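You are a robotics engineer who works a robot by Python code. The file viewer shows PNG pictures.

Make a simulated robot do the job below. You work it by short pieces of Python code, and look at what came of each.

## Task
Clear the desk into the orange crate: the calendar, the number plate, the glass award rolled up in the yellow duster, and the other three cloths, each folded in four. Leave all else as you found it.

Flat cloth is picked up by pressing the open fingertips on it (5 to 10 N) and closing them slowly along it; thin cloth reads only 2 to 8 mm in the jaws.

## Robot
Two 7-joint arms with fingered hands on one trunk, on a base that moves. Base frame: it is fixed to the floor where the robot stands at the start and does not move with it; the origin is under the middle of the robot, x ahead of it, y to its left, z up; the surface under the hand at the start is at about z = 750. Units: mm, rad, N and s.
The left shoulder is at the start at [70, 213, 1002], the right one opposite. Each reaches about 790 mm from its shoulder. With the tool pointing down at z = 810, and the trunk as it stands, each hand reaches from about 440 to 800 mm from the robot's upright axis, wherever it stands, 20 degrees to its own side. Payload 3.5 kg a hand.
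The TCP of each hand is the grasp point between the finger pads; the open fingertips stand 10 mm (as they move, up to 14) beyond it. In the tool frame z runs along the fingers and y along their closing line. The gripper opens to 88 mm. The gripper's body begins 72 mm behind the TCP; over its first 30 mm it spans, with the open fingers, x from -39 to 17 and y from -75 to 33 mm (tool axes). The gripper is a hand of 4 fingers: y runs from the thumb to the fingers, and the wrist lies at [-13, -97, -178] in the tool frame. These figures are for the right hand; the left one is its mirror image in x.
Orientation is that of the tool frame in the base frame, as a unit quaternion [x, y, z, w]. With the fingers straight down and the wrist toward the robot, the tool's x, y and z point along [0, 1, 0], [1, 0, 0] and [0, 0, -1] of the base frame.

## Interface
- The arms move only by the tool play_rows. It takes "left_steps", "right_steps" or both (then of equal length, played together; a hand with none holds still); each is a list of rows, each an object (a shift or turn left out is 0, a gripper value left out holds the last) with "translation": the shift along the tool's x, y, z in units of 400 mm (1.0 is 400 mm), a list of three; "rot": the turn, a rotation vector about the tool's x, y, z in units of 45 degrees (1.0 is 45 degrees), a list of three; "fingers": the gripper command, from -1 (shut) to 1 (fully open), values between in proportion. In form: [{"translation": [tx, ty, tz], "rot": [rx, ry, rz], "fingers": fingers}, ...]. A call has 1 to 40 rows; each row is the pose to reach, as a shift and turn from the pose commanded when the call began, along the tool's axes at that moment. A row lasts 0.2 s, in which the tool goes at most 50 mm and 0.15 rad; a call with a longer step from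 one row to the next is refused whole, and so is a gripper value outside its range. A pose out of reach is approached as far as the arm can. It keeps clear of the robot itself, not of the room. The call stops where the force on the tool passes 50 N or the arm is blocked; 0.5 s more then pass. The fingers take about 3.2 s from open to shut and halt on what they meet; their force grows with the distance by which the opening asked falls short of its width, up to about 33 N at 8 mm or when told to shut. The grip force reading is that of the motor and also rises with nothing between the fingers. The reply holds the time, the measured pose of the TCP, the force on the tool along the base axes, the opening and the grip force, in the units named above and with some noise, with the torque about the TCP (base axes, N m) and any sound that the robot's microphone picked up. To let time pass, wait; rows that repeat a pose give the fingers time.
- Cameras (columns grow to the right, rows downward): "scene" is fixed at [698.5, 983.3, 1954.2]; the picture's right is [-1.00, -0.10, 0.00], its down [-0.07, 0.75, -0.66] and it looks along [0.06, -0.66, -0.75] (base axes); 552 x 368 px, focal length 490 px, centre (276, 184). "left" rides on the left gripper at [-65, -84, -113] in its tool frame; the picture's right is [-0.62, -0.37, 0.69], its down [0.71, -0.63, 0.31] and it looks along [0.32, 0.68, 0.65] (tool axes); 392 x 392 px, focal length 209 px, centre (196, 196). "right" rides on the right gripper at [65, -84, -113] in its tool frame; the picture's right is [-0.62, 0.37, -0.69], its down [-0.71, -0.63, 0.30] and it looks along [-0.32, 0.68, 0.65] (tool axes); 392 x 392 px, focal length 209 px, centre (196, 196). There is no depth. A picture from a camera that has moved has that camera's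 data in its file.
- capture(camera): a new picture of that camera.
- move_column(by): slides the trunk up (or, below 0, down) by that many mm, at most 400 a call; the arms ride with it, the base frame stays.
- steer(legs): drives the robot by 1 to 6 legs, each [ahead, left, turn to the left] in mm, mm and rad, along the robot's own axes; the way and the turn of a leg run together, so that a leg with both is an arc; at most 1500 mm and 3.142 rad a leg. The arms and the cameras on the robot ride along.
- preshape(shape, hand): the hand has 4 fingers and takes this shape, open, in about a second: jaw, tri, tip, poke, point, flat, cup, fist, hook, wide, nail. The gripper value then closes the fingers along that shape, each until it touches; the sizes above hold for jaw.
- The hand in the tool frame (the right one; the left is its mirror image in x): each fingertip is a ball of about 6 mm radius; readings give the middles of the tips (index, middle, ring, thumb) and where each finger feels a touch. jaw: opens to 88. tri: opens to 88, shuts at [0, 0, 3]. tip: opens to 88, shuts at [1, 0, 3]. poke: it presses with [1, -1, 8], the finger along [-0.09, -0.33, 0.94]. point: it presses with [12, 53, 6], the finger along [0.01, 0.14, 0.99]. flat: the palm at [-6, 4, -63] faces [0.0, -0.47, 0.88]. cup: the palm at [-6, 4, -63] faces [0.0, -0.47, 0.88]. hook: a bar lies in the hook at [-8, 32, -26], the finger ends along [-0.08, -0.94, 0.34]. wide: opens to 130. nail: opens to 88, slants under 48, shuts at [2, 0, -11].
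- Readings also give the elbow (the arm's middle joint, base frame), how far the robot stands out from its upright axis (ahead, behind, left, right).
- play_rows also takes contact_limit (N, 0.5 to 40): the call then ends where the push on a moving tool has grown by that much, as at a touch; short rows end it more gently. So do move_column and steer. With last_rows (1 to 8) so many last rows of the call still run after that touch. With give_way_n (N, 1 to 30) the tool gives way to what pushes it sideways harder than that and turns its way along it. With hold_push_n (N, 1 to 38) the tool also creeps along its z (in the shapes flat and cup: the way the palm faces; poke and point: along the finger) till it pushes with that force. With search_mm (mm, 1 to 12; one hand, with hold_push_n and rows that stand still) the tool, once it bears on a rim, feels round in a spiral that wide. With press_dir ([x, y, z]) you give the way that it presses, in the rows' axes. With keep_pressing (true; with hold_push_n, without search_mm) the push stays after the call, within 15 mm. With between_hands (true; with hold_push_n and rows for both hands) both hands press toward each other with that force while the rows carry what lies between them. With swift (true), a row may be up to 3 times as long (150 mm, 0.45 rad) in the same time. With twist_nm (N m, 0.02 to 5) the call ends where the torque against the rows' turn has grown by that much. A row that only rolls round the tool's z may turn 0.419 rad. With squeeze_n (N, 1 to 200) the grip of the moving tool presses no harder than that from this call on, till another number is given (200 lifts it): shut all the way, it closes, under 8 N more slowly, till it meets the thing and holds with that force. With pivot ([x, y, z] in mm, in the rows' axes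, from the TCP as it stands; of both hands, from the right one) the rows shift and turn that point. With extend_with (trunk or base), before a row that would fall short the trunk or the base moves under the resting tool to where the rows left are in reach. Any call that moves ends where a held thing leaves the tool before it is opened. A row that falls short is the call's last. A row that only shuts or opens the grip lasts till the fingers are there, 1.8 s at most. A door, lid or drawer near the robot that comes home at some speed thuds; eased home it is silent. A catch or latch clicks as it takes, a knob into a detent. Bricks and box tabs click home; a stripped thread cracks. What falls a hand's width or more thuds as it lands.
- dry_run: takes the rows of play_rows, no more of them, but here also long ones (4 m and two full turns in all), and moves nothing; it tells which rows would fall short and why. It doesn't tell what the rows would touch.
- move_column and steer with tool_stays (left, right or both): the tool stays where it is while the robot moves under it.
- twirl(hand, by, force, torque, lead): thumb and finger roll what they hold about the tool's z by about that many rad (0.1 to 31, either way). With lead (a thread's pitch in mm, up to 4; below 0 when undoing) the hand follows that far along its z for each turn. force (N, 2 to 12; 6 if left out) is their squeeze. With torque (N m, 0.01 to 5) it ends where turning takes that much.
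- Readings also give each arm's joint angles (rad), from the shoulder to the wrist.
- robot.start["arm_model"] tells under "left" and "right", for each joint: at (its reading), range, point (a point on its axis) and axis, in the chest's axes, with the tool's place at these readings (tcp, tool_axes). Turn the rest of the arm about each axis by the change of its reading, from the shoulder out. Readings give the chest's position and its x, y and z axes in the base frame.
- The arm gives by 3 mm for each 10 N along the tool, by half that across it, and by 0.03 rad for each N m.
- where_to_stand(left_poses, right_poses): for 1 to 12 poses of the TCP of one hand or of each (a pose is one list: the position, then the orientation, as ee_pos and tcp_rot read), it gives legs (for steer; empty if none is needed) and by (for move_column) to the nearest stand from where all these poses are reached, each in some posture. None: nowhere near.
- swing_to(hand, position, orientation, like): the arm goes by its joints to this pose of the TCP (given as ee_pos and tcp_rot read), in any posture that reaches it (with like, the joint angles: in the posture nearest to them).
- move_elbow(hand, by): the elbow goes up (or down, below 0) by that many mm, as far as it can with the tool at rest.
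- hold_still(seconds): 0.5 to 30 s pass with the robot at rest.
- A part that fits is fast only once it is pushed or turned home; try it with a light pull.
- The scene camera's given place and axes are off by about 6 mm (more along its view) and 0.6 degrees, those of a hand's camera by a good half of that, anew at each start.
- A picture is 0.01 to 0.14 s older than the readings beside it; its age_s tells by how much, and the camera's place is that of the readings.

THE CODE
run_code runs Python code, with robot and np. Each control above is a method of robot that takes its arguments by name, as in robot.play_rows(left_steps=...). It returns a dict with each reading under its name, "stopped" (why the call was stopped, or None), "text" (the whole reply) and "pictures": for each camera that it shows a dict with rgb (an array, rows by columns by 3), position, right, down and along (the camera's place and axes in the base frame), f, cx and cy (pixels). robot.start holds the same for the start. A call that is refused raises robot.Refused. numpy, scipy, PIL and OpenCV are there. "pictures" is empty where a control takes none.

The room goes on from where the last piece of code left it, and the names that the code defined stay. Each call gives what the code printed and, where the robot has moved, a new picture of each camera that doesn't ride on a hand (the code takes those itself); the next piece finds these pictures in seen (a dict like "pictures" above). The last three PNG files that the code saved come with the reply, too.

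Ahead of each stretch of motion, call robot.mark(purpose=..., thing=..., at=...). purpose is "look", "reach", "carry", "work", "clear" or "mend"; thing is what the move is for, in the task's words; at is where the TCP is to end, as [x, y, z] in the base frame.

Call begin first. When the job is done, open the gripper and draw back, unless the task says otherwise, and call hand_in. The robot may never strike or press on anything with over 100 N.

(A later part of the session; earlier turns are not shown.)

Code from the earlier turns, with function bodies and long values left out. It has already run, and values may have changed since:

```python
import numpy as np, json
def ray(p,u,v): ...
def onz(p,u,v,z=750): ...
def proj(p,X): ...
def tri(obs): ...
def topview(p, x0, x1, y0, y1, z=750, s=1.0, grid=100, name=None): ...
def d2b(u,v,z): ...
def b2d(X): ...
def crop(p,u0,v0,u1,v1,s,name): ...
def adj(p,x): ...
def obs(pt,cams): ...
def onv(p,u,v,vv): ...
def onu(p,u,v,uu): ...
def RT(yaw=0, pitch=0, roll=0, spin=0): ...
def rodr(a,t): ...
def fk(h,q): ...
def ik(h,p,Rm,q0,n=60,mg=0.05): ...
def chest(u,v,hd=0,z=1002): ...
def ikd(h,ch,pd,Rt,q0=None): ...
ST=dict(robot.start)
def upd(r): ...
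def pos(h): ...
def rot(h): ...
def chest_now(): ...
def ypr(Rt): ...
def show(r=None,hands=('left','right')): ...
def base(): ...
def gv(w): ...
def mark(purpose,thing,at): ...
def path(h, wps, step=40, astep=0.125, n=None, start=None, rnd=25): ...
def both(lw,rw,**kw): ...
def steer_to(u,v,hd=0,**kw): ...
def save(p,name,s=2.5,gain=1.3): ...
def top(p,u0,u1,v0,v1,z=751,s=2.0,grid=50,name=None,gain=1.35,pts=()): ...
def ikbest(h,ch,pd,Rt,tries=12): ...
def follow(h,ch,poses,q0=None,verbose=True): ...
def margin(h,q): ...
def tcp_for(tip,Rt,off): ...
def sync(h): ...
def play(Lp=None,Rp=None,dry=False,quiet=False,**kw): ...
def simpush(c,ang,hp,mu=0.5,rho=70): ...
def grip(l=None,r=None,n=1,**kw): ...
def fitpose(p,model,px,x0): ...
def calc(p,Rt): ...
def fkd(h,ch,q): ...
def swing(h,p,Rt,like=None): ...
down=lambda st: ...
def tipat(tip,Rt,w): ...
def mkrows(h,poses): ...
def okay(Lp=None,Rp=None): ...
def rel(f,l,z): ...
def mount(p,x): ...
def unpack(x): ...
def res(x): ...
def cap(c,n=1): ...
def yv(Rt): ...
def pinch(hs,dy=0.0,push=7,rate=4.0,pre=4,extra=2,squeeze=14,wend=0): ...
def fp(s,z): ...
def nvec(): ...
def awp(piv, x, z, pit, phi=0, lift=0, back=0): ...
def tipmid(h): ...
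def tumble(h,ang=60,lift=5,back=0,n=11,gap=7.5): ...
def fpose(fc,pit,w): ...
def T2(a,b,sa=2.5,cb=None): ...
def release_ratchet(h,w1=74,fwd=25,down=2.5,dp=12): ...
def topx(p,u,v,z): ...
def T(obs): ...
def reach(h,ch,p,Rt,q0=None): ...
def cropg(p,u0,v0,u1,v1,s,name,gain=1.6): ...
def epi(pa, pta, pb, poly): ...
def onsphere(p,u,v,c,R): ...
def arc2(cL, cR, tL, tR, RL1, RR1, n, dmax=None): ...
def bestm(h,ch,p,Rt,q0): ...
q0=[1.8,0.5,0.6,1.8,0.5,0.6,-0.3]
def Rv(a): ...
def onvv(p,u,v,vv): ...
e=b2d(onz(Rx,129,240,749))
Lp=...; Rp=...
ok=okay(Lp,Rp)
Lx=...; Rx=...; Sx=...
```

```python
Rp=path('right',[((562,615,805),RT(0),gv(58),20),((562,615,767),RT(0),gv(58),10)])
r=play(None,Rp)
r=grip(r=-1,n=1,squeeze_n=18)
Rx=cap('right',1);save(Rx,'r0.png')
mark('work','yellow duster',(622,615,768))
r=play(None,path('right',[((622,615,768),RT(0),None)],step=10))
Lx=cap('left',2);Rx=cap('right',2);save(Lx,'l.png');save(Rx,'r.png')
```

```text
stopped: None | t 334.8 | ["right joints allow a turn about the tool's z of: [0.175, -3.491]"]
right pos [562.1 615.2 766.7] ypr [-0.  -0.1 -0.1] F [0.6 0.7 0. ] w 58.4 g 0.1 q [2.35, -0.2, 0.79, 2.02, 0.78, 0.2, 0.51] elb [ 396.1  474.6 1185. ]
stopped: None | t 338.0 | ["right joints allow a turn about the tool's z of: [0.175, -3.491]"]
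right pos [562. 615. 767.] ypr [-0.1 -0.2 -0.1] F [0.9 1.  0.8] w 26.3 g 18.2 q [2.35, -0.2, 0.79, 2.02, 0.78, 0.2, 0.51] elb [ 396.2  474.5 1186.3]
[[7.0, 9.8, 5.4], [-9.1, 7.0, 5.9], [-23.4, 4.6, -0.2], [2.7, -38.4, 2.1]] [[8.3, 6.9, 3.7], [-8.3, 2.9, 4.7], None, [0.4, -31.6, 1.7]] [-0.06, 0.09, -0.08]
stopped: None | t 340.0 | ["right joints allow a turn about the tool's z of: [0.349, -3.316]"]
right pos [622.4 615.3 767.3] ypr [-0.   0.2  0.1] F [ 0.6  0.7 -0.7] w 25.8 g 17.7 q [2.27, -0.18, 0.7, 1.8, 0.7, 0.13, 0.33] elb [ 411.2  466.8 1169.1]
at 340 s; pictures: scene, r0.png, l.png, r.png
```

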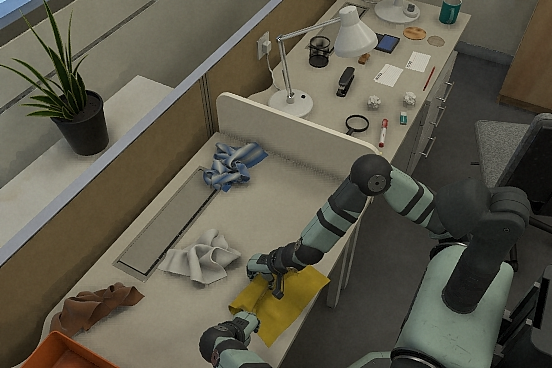

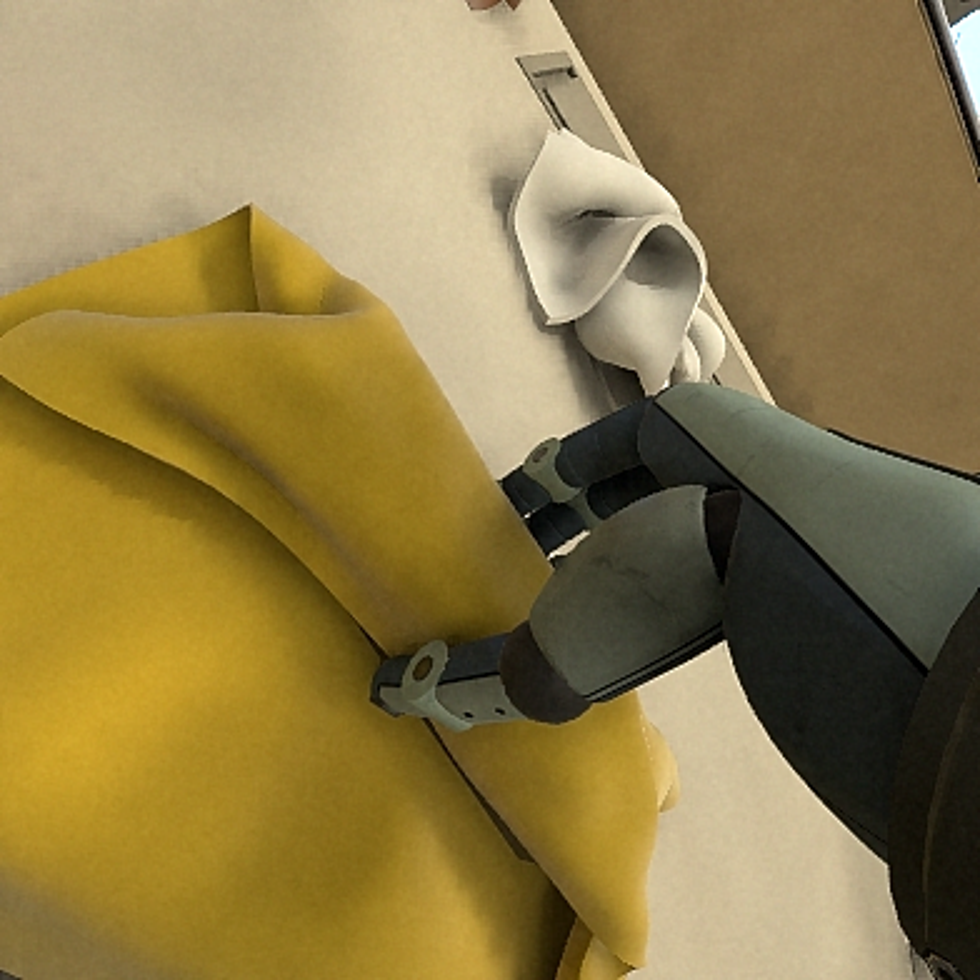

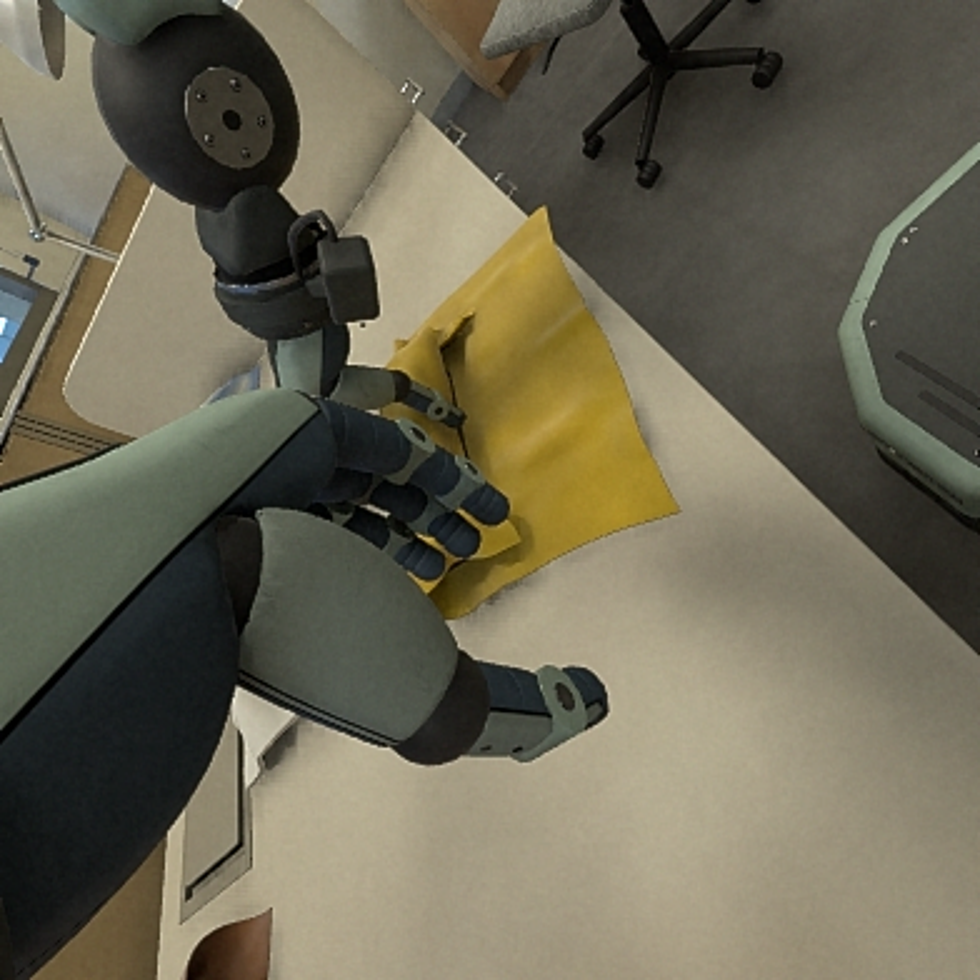

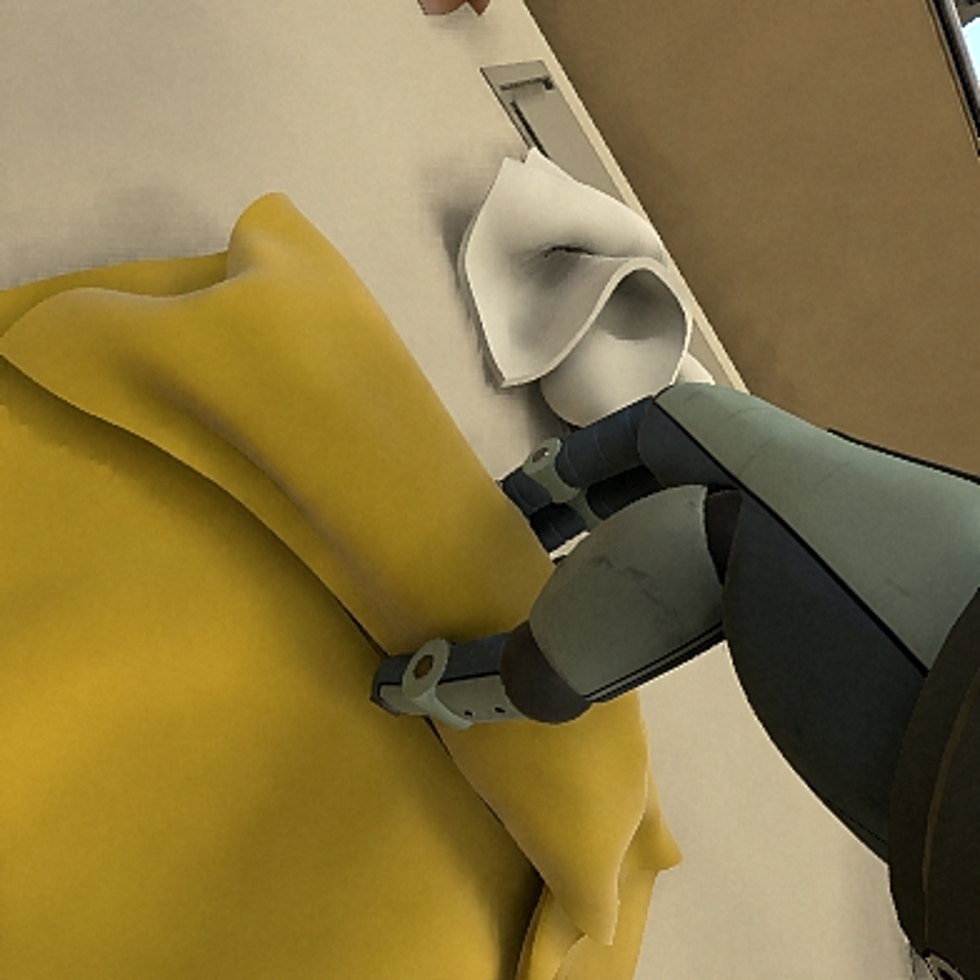

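```python
r=play(None,path('right',[((638,615,767.5),RT(0),None)],step=8),quiet=True)
mark('reach','yellow duster',(505,525,790))
p0=pos('right')
Rq=path('right',[((630,615,815),RT(0),gv(62),16),((560,520,825),RT(55),gv(50),30),((505,510,815),RT(80),gv(48),25)])
Rp=[(p0,RT(0),gv(45)),(p0+[-4,0,0],RT(0),gv(62)),(p0+[-6,0,0],RT(0),gv(62))]+[(p,R_,gv(62) if i<3 else g) for i,(p,R_,g) in enumerate(Rq)]
Lp=path('left',[((515,720,815),RT(-82),gv(48))],n=len(Rp)-8);Lp=[(pos('left'),rot('left'),None)]*8+Lp
ok=okay(Lp,Rp);print(len(Lp),len(Rp),ok)
if ok:
    r=play(Lp,Rp)
    Lx=cap('left',2);Rx=cap('right',2);Sx=cap('scene',3)
    def tips(h): return np.array([b2d(np.array(ST[h+'_ee_pos'])+rot(h).apply(q)) for q in ST[h+'_fingertips']])
    top(Rx,440,680,440,780,z=751,s=2.8,grid=20,name='r.png',pts=[(p[0],p[1]) for p in tips('right')]);top(Lx,440,680,440,780,z=751,s=2.8,grid=20,name='l.png',pts=[(p[0],p[1]) for p in tips('left')]);top(Sx,440,700,420,800,z=751,s=2.6,name='s.png')
```

```text
dry 19 every row is in reach
left fingertips at the last pose, as now bent (base frame): [[743.0, 434.0, 812.0], [758.0, 430.0, 812.0], [770.0, 426.0, 815.0], [764.0, 493.0, 812.0]]
right fingertips at the last pose, as now bent (base frame): [[664.0, 285.0, 812.0], [676.0, 274.0, 811.0], [687.0, 264.0, 815.0], [642.0, 241.0, 814.0]]
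19 19 True
stopped: None | t 349.3 | ["left joints allow a turn about the tool's z of: [1.92, -2.443]", "right joints allow a turn about the tool's z of: [2.094, -1.92]"]
left pos [515.3 720.5 815.6] ypr [-82.1  -0.3  -0. ] F [-0.2 -0.1 -0.1] w 48.4 g 0.2 q [2.5, 0.57, 0.4, 2.14, 0.06, -0.39, -1.48] elb [ 351.   972.2 1188. ]
right pos [505.5 510.3 815.5] ypr [80. -0.  0.] F [0.6 0.6 0.1] w 48.6 g 0.0 q [2.52, 0.53, 0.38, 2.19, 0.01, -0.32, -1.4] elb [ 350.2  255.2 1197. ]
at 349 s; pictures: scene, r.png, l.png, s.png
```

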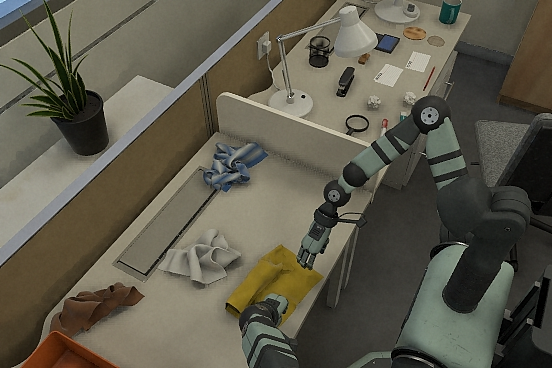

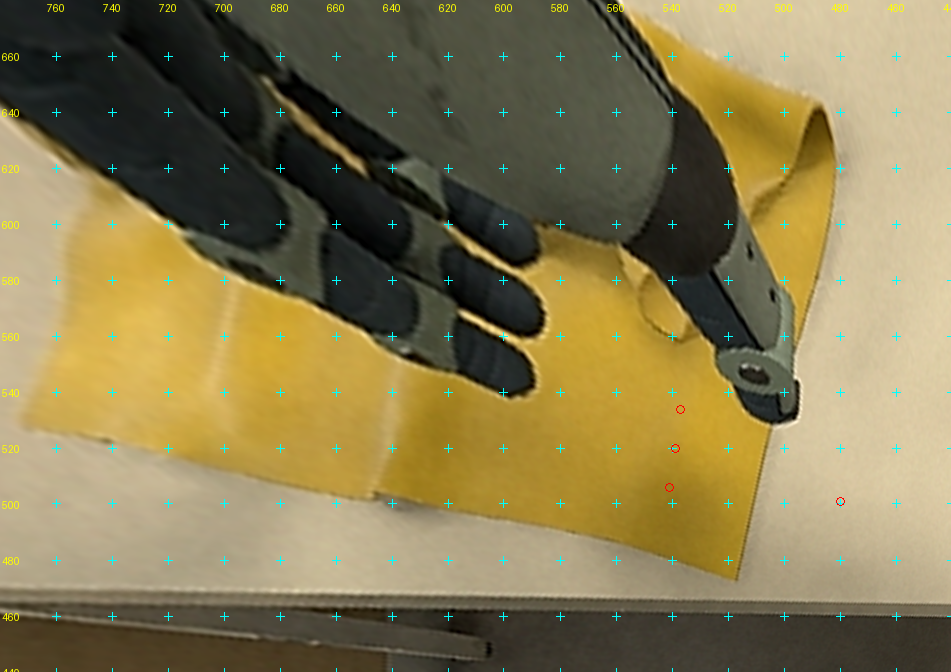

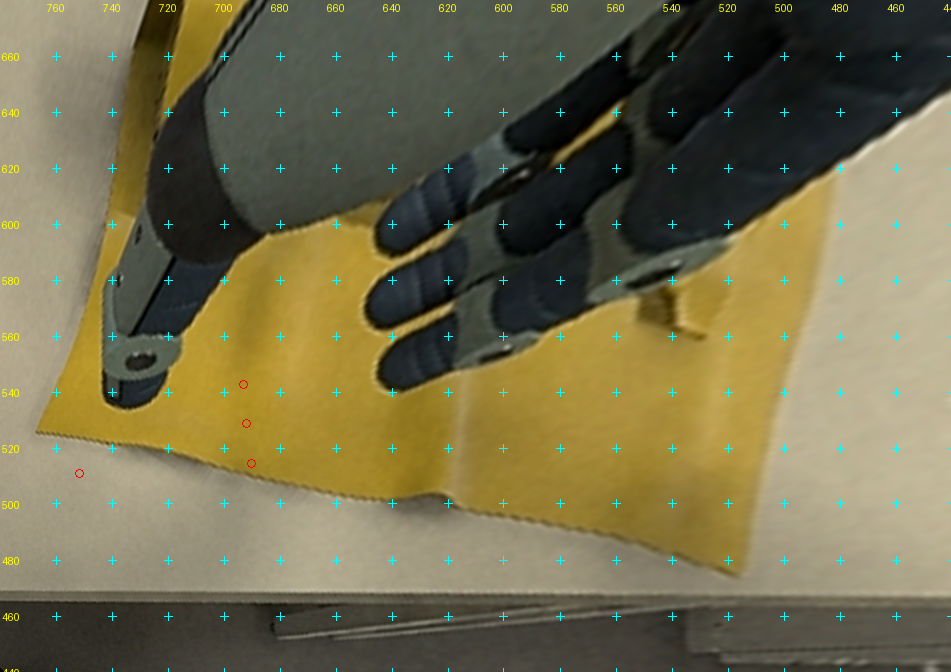

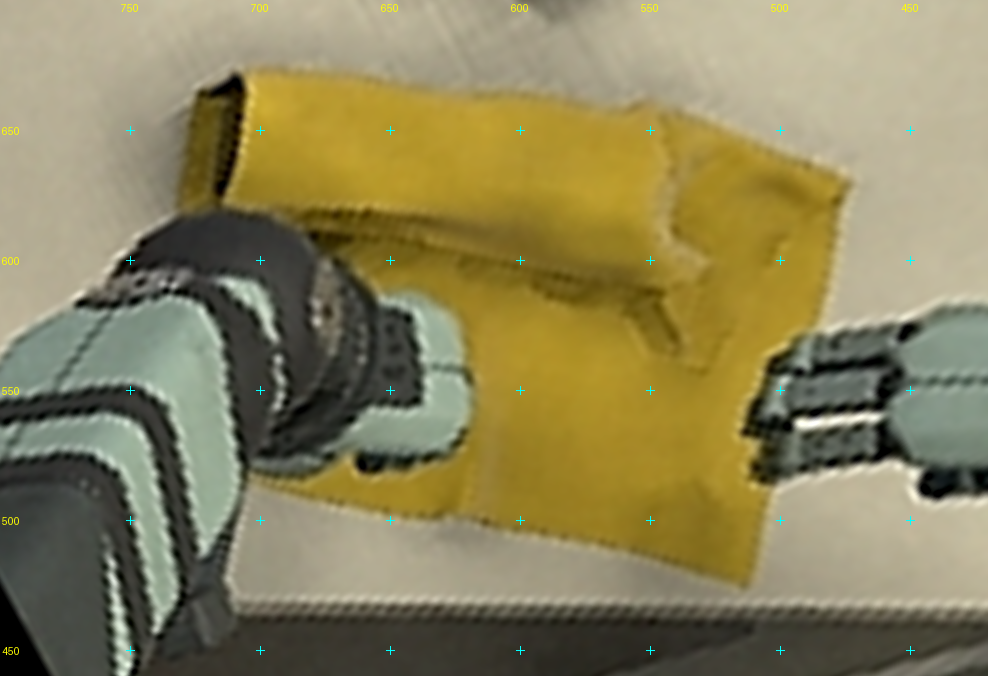

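```python
RLp=RT(-101);RRp=RT(79)
Lp,Rp=both([((529,729,780),RLp,gv(50),16),((529,729,762),RLp,gv(50),9)],[((493,550,780),RRp,gv(50),16),((493,550,762),RRp,gv(50),9)])
ok=okay(Lp,Rp);print(len(Lp),ok)
if ok:
    r=play(Lp,Rp)
    print(np.round(tips('left')),np.round(tips('right')))
    r=pinch(['left','right'],dy=18,push=7,squeeze=14,pre=3,extra=2,rate=4.5)
    Lx=cap('left',2);Rx=cap('right',2);save(Lx,'l.png');save(Rx,'r.png')
```

```text
dry 7 every row is in reach
left fingertips at the last pose, as now bent (base frame): [[751.0, 442.0, 758.0], [763.0, 434.0, 758.0], [773.0, 426.0, 762.0], [789.0, 490.0, 758.0]]
right fingertips at the last pose, as now bent (base frame): [[682.0, 342.0, 759.0], [693.0, 334.0, 759.0], [705.0, 327.0, 762.0], [652.0, 288.0, 759.0]]
7 True
stopped: None | t 351.0 | ["left joints allow a turn about the tool's z of: [1.745, -5.411]", "right joints allow a turn about the tool's z of: [1.396, -1.92]"]
left pos [528.9 729.3 761.4] ypr [-100.7    0.4    0.2] F [-0.3 -0.1  0.1] w 49.4 g 0.1 q [2.28, 0.49, 0.36, 1.93, -0.05, -0.58, -1.8] elb [ 396.7  951.6 1154. ]
right pos [493.5 550.9 761.7] ypr [79.4 -0.   0.1] F [0.6 0.8 1.1] w 49.8 g 0.1 q [2.33, 0.41, 0.45, 2.2, -0.04, -0.09, -1.38] elb [ 396.3  289.9 1169.9]
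[[518. 701. 759.]
 [534. 699. 759.]
 [546. 695. 762.]
 [535. 761. 758.]] [[494. 582. 760.]
 [508. 579. 759.]
 [522. 577. 761.]
 [489. 521. 758.]]
stopped: None | t 354.9 | ["left joints allow a turn about the tool's z of: [1.571, -5.236]", "right joints allow a turn about the tool's z of: [1.396, -1.92]"]
left pos [526.8 710.7 755.2] ypr [-100.8    0.4    0.2] F [1.1 0.3 7.5] w 10.1 g 13.7 q [2.25, 0.45, 0.4, 1.93, -0.06, -0.55, -1.78] elb [ 406.   940.2 1149. ]
right pos [497.4 569.  760. ] ypr [79.3  0.3 -0. ] F [1.3 0.8 6.6] w 6.9 g 14.3 q [2.29, 0.36, 0.49, 2.17, -0.04, -0.08, -1.34] elb [ 405.1  304.5 1166.8]
[[-4.9, 7.8, 2.8], [8.7, 7.8, 2.6], [23.0, 6.2, -0.3], [-1.3, -4.0, 0.3]] None
[[4.9, 6.2, 2.0], [-8.6, 7.7, 1.9], [-23.3, 5.2, 1.6], [-1.5, -3.9, 0.1]] None
at 355 s; pictures: scene, l.png, r.png
```

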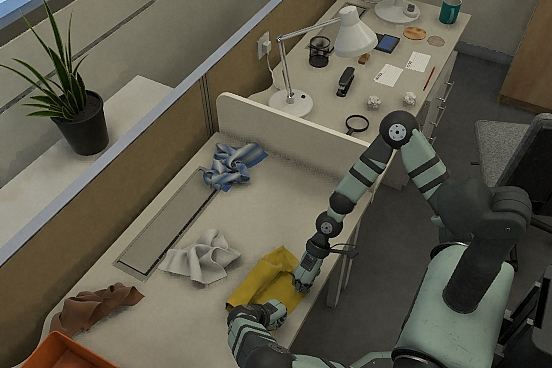

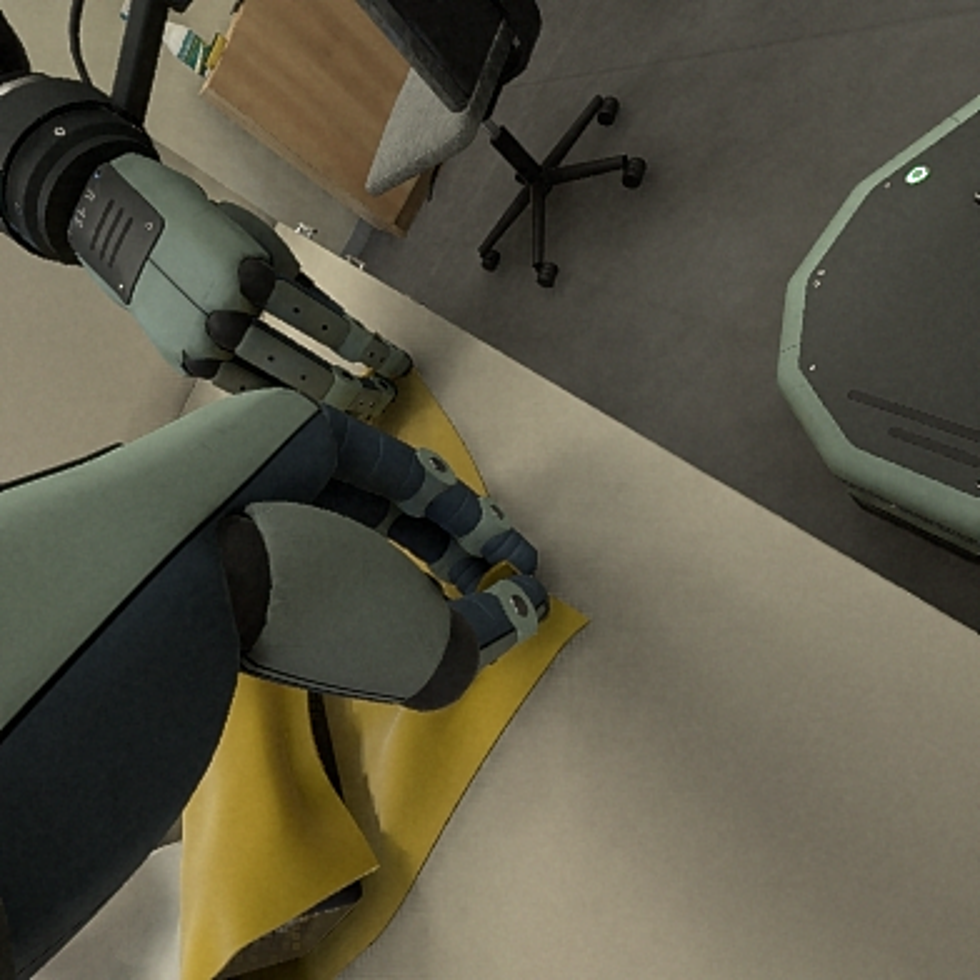

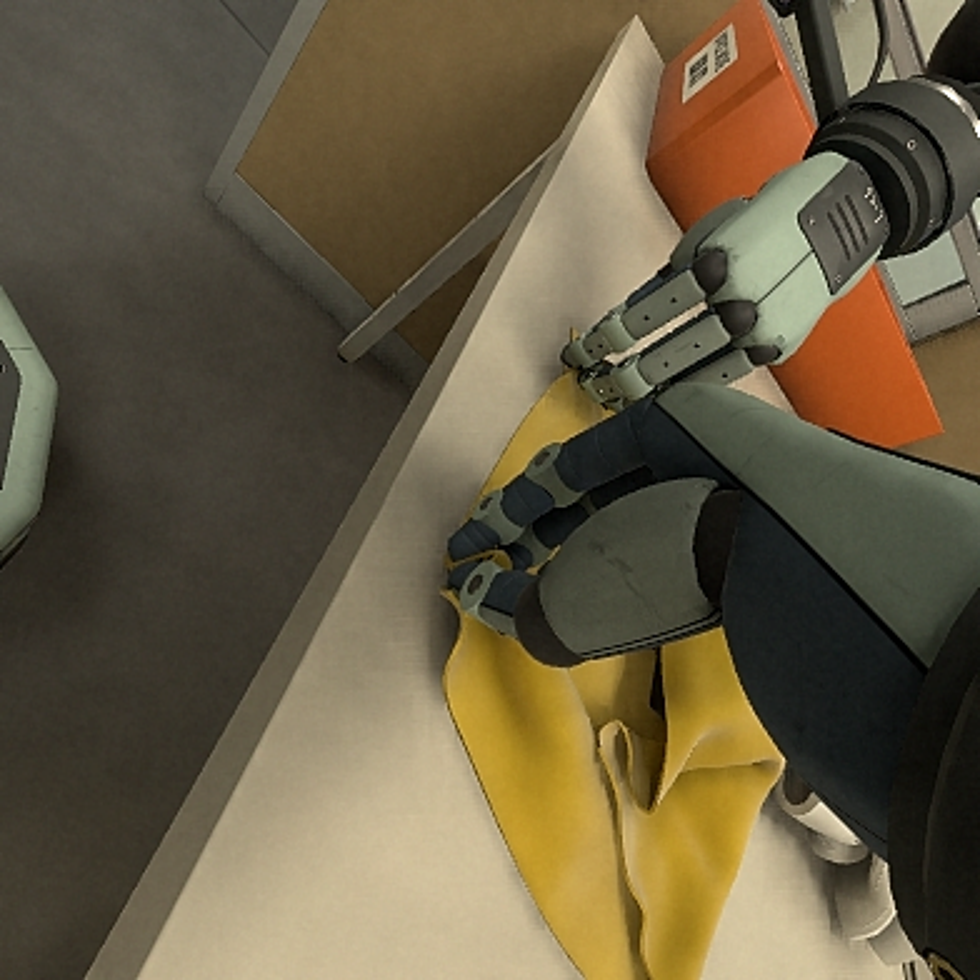

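```python
print(b2d(onz(Lx,145,359,751)),b2d(onz(Lx,126,277,751)),b2d(onz(Rx,261,282,751)),b2d(onz(Rx,260,266,751)))
cropg(Lx,60,260,200,392,7,'l.png');cropg(Rx,200,240,330,392,6,'r.png')
```

```text
[627.9 726.8 751. ] [621.3 652.2 751. ] [612.1 578.9 751. ] [608.4 594.6 751. ]
at 355 s; pictures: l.png, r.png
```

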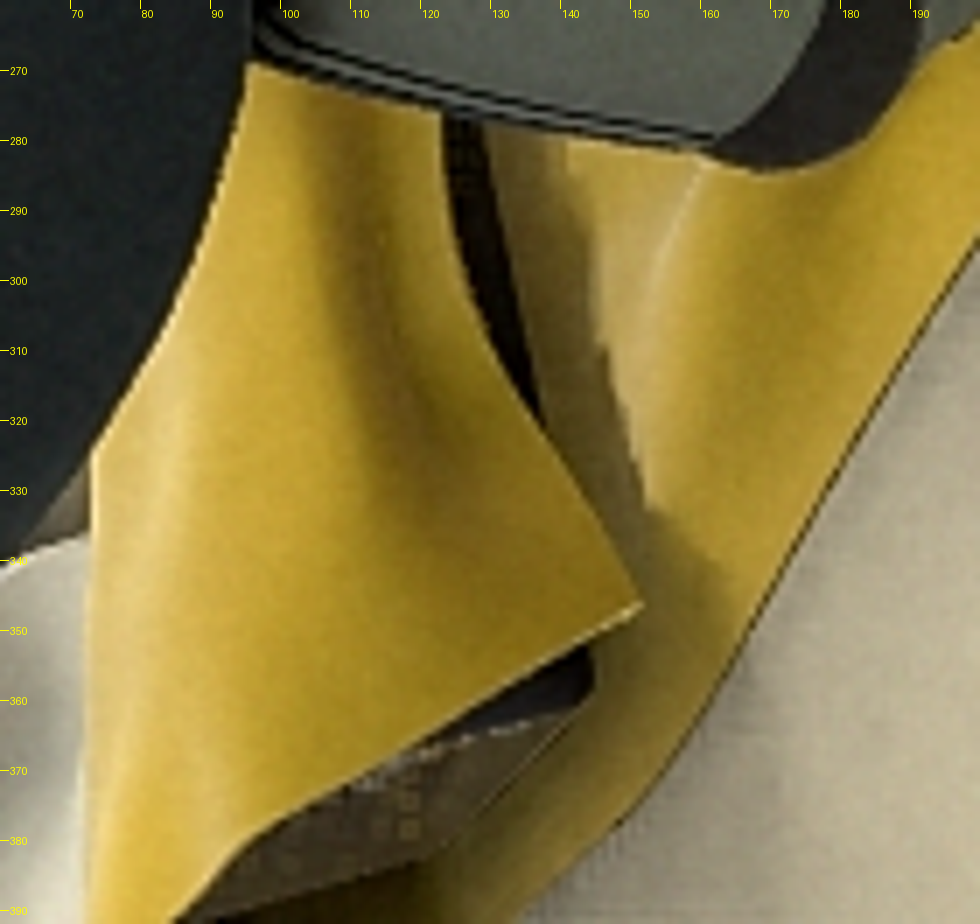

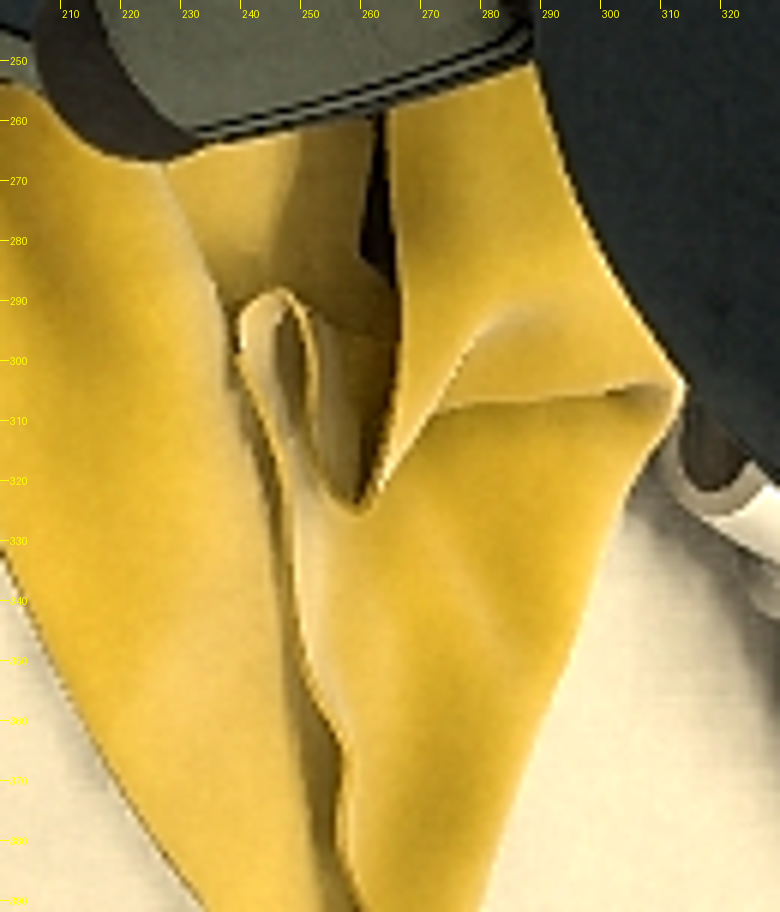

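```python
def arcflap(tl):
    nl,nr=626,610
    L=[((nl-85,713,795),Rv(tl*.1)*RLp,None,13),((nl-30,718,836),Rv(tl*.4)*RLp,None,15),((nl+20,722,836),Rv(tl*.7)*RLp,None,15),((nl+50,720,811),Rv(tl)*RLp,None,12)]
    R_=[((nr-95,572,797),Rv(tl*.1)*RRp,None,13),((nr-32,577,842),Rv(tl*.4)*RRp,None,15),((nr+22,580,842),Rv(tl*.7)*RRp,None,15),((nr+56,578,813),Rv(tl)*RRp,None,12)]
    return both(L,R_,rnd=12)
for tl in (-40,-30,-20):
    Lp,Rp=arcflap(tl)
    print(tl,len(Lp),okay(Lp,Rp))
```

```text
left cmd off [-1.2 -0.1 -2.9]
right cmd off [-1.  -0.8 -2.9]
dry 18 left hand would fall short: row 14, 15, 16, 17, 18 (row 14: the arm would meet the robot's body; short by 11.0 mm and 0.052 rad; no clear posture reaches the last pose from here; it does with the base 100.0 mm ahead and 0.0 to the left; with extend_with the robot looks for a place from which the rows are in reach)
right hand would fall short: row 16, 17, 18 (row 16: the arm would meet the robot's body; short by 4.0 mm and 0.017 rad; no clear posture reaches the last pose from here; it does with the base 100.0 mm ahead and 0.0 to the left; it does with the tool turned by [0.314, -0.244, -0.332] rad about the base axes; with extend_with the robot looks for a place from which the rows are in re
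-40 18 False
left cmd off [-1.2 -0.1 -2.9]
right cmd off [-1.  -0.8 -2.9]
dry 18 left hand would fall short: row 16, 17, 18 (row 16: the arm is stretched; short by 11.0 mm and 0.035 rad; no clear posture reaches the last pose from here; it does with the base 100.0 mm ahead and 0.0 to the left; it does with the tool turned by [-0.279, -0.436, 0.052] rad about the base axes; with extend_with the robot looks for a place from which the rows are in reach)
left fingertips at the last pose, as now bent (base frame): [[895.0, 395.0, 812.0], [905.0, 388.0, 805.0], [916.0, 382.0, 799.0], [905.0, 402.0, 810.0]]
right fingertips at the last pose, as now bent (base frame): [[838.0, 279.0, 812.0], [849.0, 274.0, 805.0], [857.0, 264.0, 799.0], [838.0, 267.0, 812.0]]
-30 18 False
left cmd off [-1.2 -0.1 -2.9]
right cmd off [-1.  -0.8 -2.9]
dry 18 every row is in reach
left fingertips at the last pose, as now bent (base frame): [[895.0, 395.0, 811.0], [905.0, 387.0, 806.0], [918.0, 381.0, 803.0], [905.0, 402.0, 810.0]]
right fingertips at the last pose, as now bent (base frame): [[838.0, 279.0, 811.0], [850.0, 273.0, 807.0], [859.0, 263.0, 803.0], [838.0, 267.0, 812.0]]
-20 18 True
at 355 s; pictures: scene
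```

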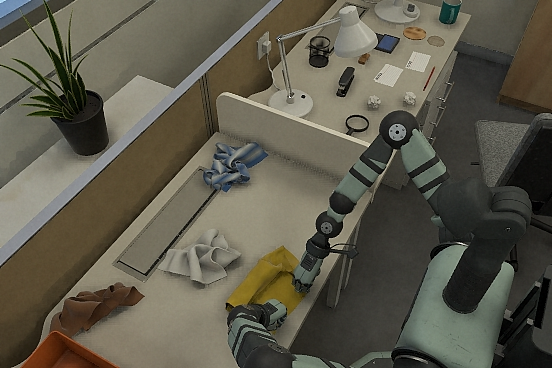

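```python
nl,nr=626,610
mark('work','yellow duster',(nl+25,722,832))
Lp,Rp=both([((nl-85,713,795),Rv(-4)*RLp,None,13),((nl-32,718,833),Rv(-22)*RLp,None,15)],[((nr-95,572,797),Rv(-4)*RRp,None,13),((nr-34,577,838),Rv(-22)*RRp,None,15)],rnd=12)
if okay(Lp,Rp):
    r=play(Lp,Rp)
    r=steer_to(162,614,0)
    Lx=cap('left',2);Rx=cap('right',2);save(Lx,'l.png');save(Rx,'r.png')
```

```text
left cmd off [-1.2 -0.1 -2.9]
right cmd off [-1.  -0.8 -2.9]
dry 10 every row is in reach
left fingertips at the last pose, as now bent (base frame): [[818.0, 425.0, 833.0], [829.0, 418.0, 828.0], [842.0, 412.0, 824.0], [829.0, 433.0, 832.0]]
right fingertips at the last pose, as now bent (base frame): [[755.0, 314.0, 837.0], [767.0, 308.0, 832.0], [776.0, 298.0, 828.0], [755.0, 302.0, 837.0]]
left cmd off [-1.2 -0.1 -2.9]
right cmd off [-1.  -0.8 -2.9]
stopped: None | t 357.4 | ["left joints allow a turn about the tool's z of: [0.873, -2.793]", "right joints allow a turn about the tool's z of: [1.92, -0.698]"]
left pos [594.  718.1 832.7] ypr [-100.5    4.   -21.7] F [-0.2 -0.5 -0.7] w 2.7 g 13.8 q [2.06, 0.37, 0.59, 1.27, -0.04, -1.32, -1.45] elb [ 438.2  912.9 1111. ]
right pos [576.5 577.1 837.5] ypr [79.8 -4.  21.8] F [0.5 0.6 0. ] w 4.2 g 14.1 q [2.19, 0.29, 0.62, 1.54, -0.03, -0.89, -1.02] elb [ 425.   327.1 1149. ]
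stopped: None | t 358.8 | []
left pos [644.5 722.3 831.1] ypr [-100.5    4.   -21.8] F [-0.2 -0.7 -0.5] w 2.7 g 14.2 q [2.06, 0.37, 0.59, 1.27, -0.04, -1.32, -1.45] elb [ 487.3  917.2 1109.9]
right pos [627.6 581.4 836. ] ypr [79.7 -4.3 22.2] F [ 0.5  0.8 -0.2] w 4.2 g 14.0 q [2.19, 0.29, 0.62, 1.53, -0.03, -0.9, -1.02] elb [ 474.7  332.8 1148. ]
chest [ 162.1  613.6 1000.4] hd -0.1 [384.3, 505.6, -0.406] [-564.0, 276.0]
at 359 s; pictures: scene, l.png, r.png
```

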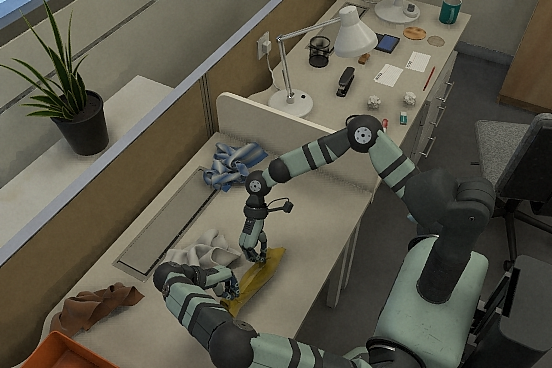

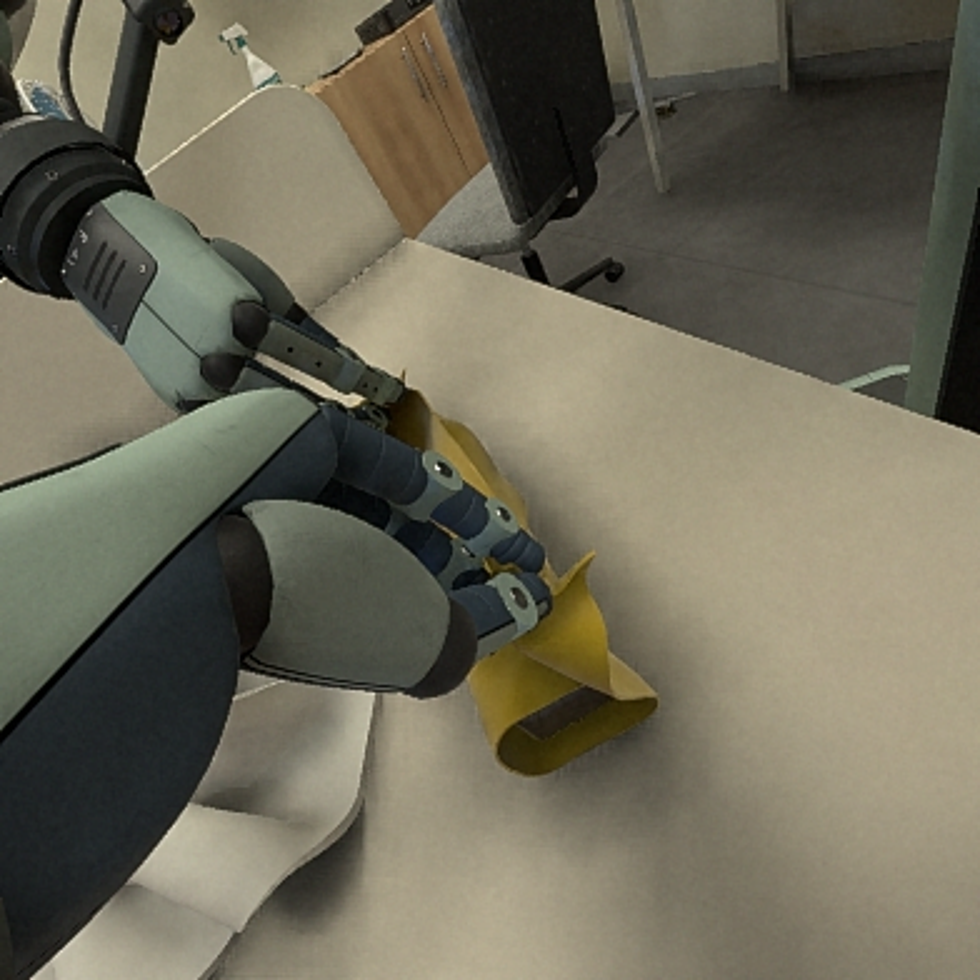

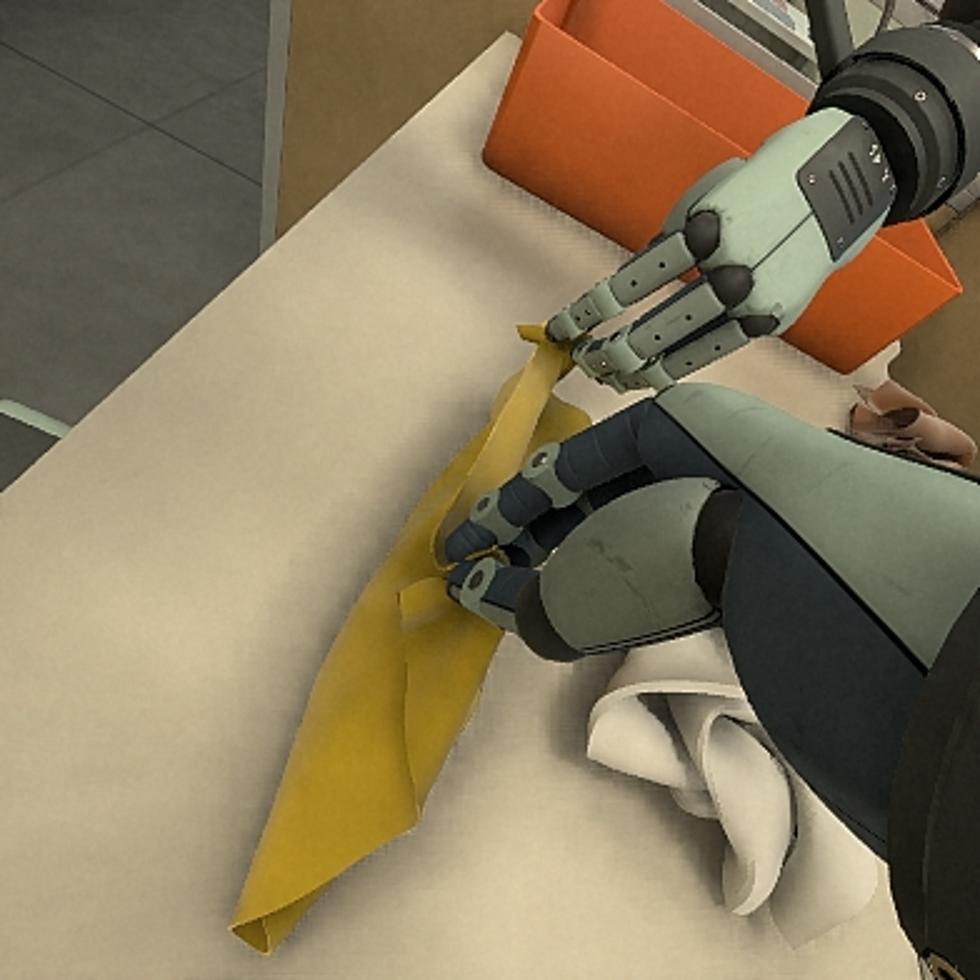

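```python
mark('work','yellow duster',(686,719,782))
Lp,Rp=both([((676,721,814),Rv(-34)*RLp,None,8),((687,720,796),Rv(-38)*RLp,None,7),((688,719,784),Rv(-38)*RLp,None,7)],[((666,580,817),Rv(-34)*RRp,None,8),((679,579,797),Rv(-38)*RRp,None,7),((680,578,783),Rv(-38)*RRp,None,7)],rnd=8)
ok=okay(Lp,Rp);print(len(Lp),ok)
if ok:
    r=play(Lp,Rp,contact_limit=3)
    Lx=cap('left',2);Rx=cap('right',2);save(Lx,'l.png');save(Rx,'r.png')
```

```text
dry 13 left hand would fall short: row 7, 8, 9, 10, 11, 12, 13 (row 7: the arm would meet the robot's body; short by 6.0 mm and 0.017 rad; no clear posture reaches the last pose from here; it does with the base 100.0 mm ahead and 0.0 to the left; it does with the tool turned by [0.035, -0.489, -0.175] rad about the base axes; with extend_with the robot looks for a place from which the rows are in reach)
left fingertips at the last pose, as now bent (base frame): [[904.0, 390.0, 786.0], [917.0, 385.0, 777.0], [928.0, 381.0, 771.0], [914.0, 398.0, 784.0]]
right fingertips at the last pose, as now bent (base frame): [[850.0, 274.0, 784.0], [860.0, 269.0, 774.0], [867.0, 257.0, 768.0], [851.0, 263.0, 7
13 False
at 359 s; pictures: scene
```

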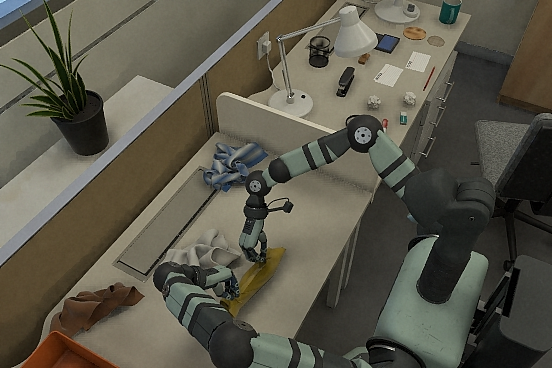

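```python
Lp,Rp=both([((676,721,814),Rv(-28)*RLp,None,8),((687,720,796),Rv(-28)*RLp,None,7),((688,719,784),Rv(-27)*RLp,None,7)],[((666,580,817),Rv(-32)*RRp,None,8),((679,579,797),Rv(-36)*RRp,None,7),((680,578,783),Rv(-36)*RRp,None,7)],rnd=8)
ok=okay(Lp,Rp);print(len(Lp),ok)
if ok:
    r=play(Lp,Rp,contact_limit=3)
    Lx=cap('left',2);Rx=cap('right',2);save(Lx,'l.png');save(Rx,'r.png')
```

```text
dry 13 every row is in reach
left fingertips at the last pose, as now bent (base frame): [[904.0, 390.0, 784.0], [918.0, 385.0, 778.0], [930.0, 380.0, 774.0], [914.0, 398.0, 784.0]]
right fingertips at the last pose, as now bent (base frame): [[849.0, 274.0, 784.0], [860.0, 268.0, 774.0], [868.0, 257.0, 769.0], [851.0, 263.0, 783.0]]
13 True
stopped: stopped in row 12 (left hand): the force on the tool changed by as much as was asked; the commanded pose now lies on the row's line, as far along as the tool got | t 363.2 | ["left joints allow a turn about the tool's z of: [0.0, -2.618]", "right joints allow a turn about the tool's z of: [1.745, 0.0]", "stopped in row 12 (left hand): the force on the tool changed by as much as was asked; the commanded pose now lies on the row's line, as far along as the tool got"]
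left pos [687.6 720.3 794.1] ypr [-99.9   5.1 -27.3] F [-0.2  0.   2.2] w 0.8 g 13.4 q [1.75, 0.19, 0.69, 0.72, 0.18, -1.6, -1.62] elb [ 519.4  864.7 1032. ]
right pos [679.7 578.3 792.5] ypr [81.2 -6.5 35.2] F [0.  0.7 0.4] w 4.1 g 14.5 q [1.8, 0.14, 0.68, 0.88, -0.04, -1.34, -0.96] elb [ 518.6  377.9 1046.9]
at 363 s; pictures: scene, l.png, r.png
```

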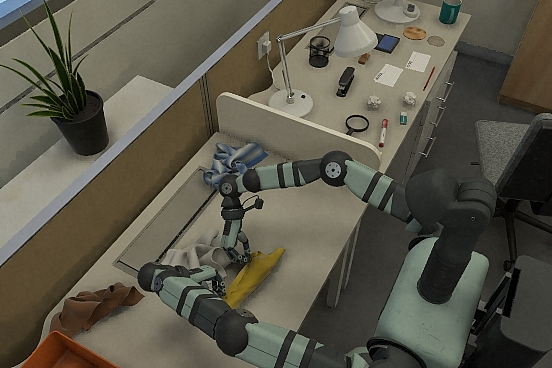

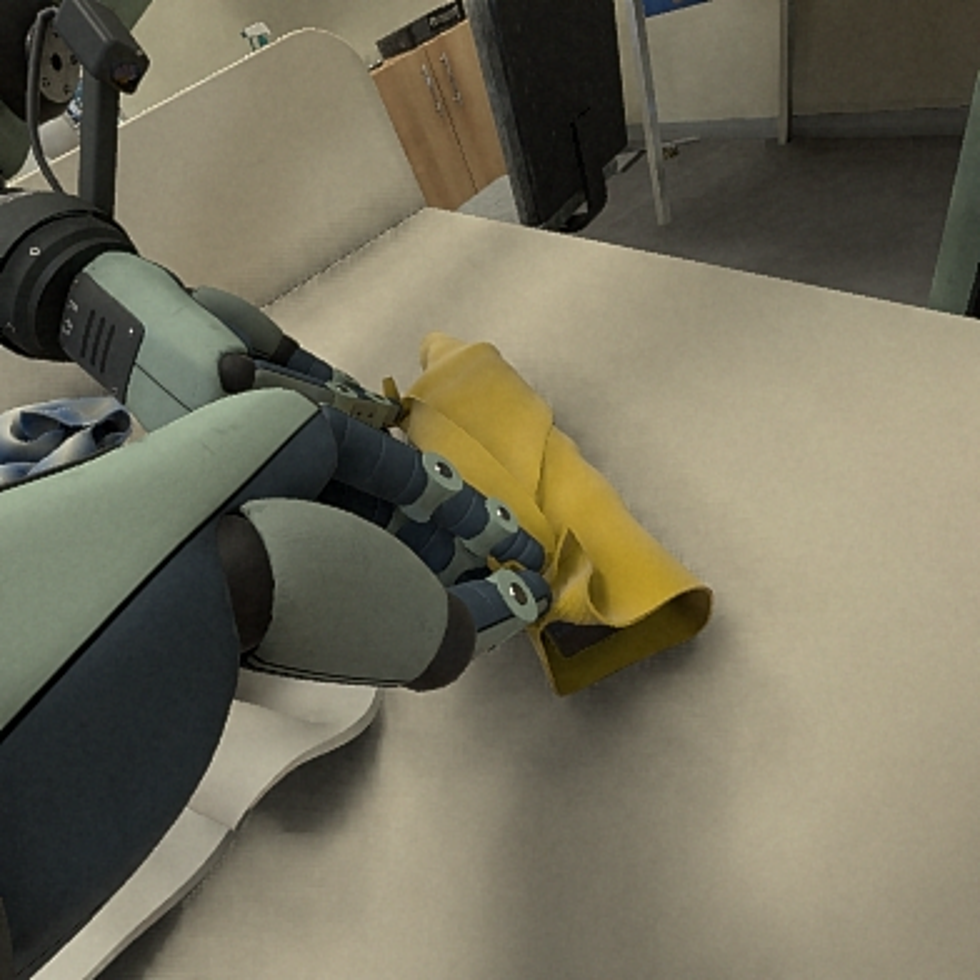

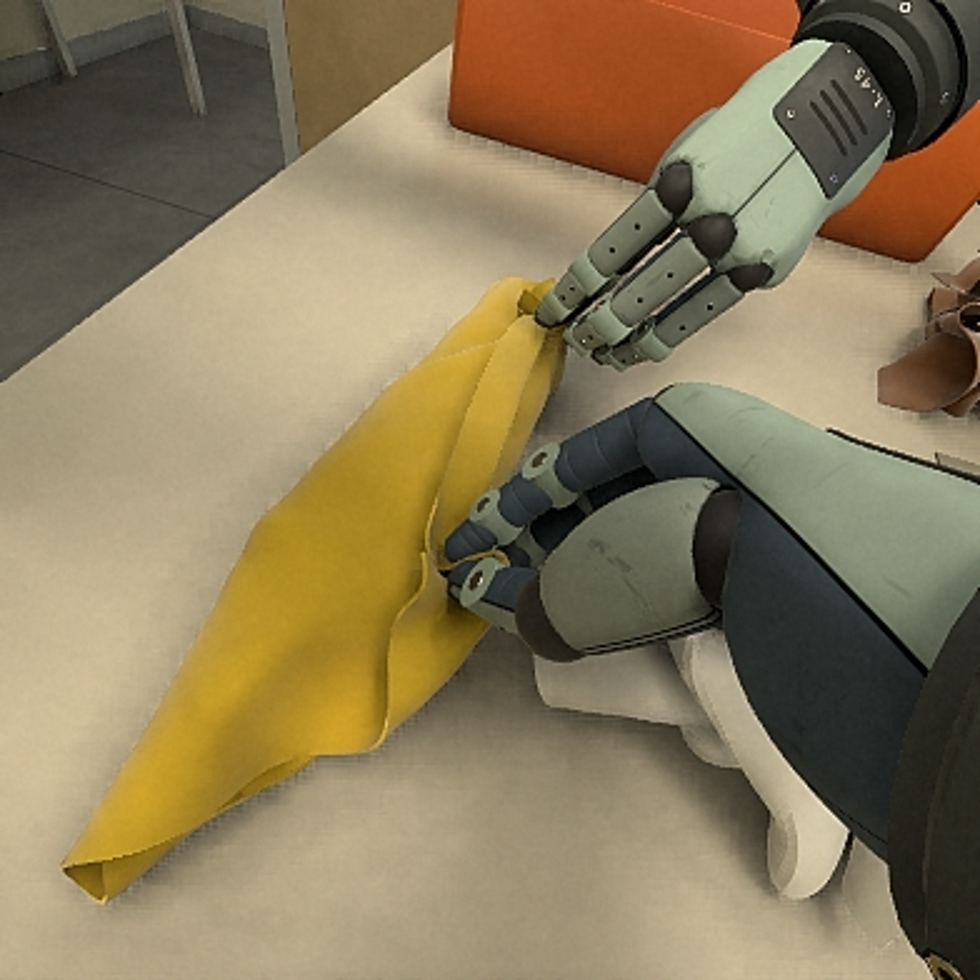

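```python
Lp,Rp=both([((701,719,793),Rv(-22)*RLp,None,5),((705,718,782),Rv(-20)*RLp,None,5)],[((694,577,790),Rv(-31)*RRp,None,5),((698,576,779),Rv(-29)*RRp,None,5)],rnd=5)
ok=okay(Lp,Rp);print(len(Lp),ok)
if ok:
    r=play(Lp,Rp,contact_limit=3)
    Lx=cap('left',2);Rx=cap('right',2);save(Lx,'l.png');save(Rx,'r.png')
```

```text
dry 7 every row is in reach
left fingertips at the last pose, as now bent (base frame): [[920.0, 383.0, 781.0], [934.0, 378.0, 778.0], [948.0, 373.0, 775.0], [930.0, 389.0, 782.0]]
right fingertips at the last pose, as now bent (base frame): [[865.0, 265.0, 780.0], [876.0, 260.0, 772.0], [884.0, 248.0, 767.0], [866.0, 255.0, 779.0]]
7 True
stopped: stopped in row 6 (left hand): the force on the tool changed by as much as was asked; the commanded pose now lies on the row's line, as far along as the tool got | t 365.0 | ["left joints allow a turn about the tool's z of: [0.175, -2.793]", "right joints allow a turn about the tool's z of: [1.745, -0.175]", "stopped in row 6 (left hand): the force on the tool changed by as much as was asked; the commanded pose now lies on the row's line, as far along as the tool got"]
left pos [702.4 718.8 792.8] ypr [-100.2    4.1  -20.4] F [-1.3 -0.7  2.2] w 0.7 g 13.5 q [1.8, 0.21, 0.68, 0.78, 0.15, -1.49, -1.66] elb [ 517.   870.2 1044.3]
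right pos [694.5 576.9 789.3] ypr [80.3 -5.1 29.8] F [0.1 0.7 0.3] w 4.2 g 13.4 q [1.82, 0.14, 0.65, 0.89, -0.07, -1.26, -0.99] elb [ 518.3  376.2 1052.1]
at 365 s; pictures: scene, l.png, r.png
```

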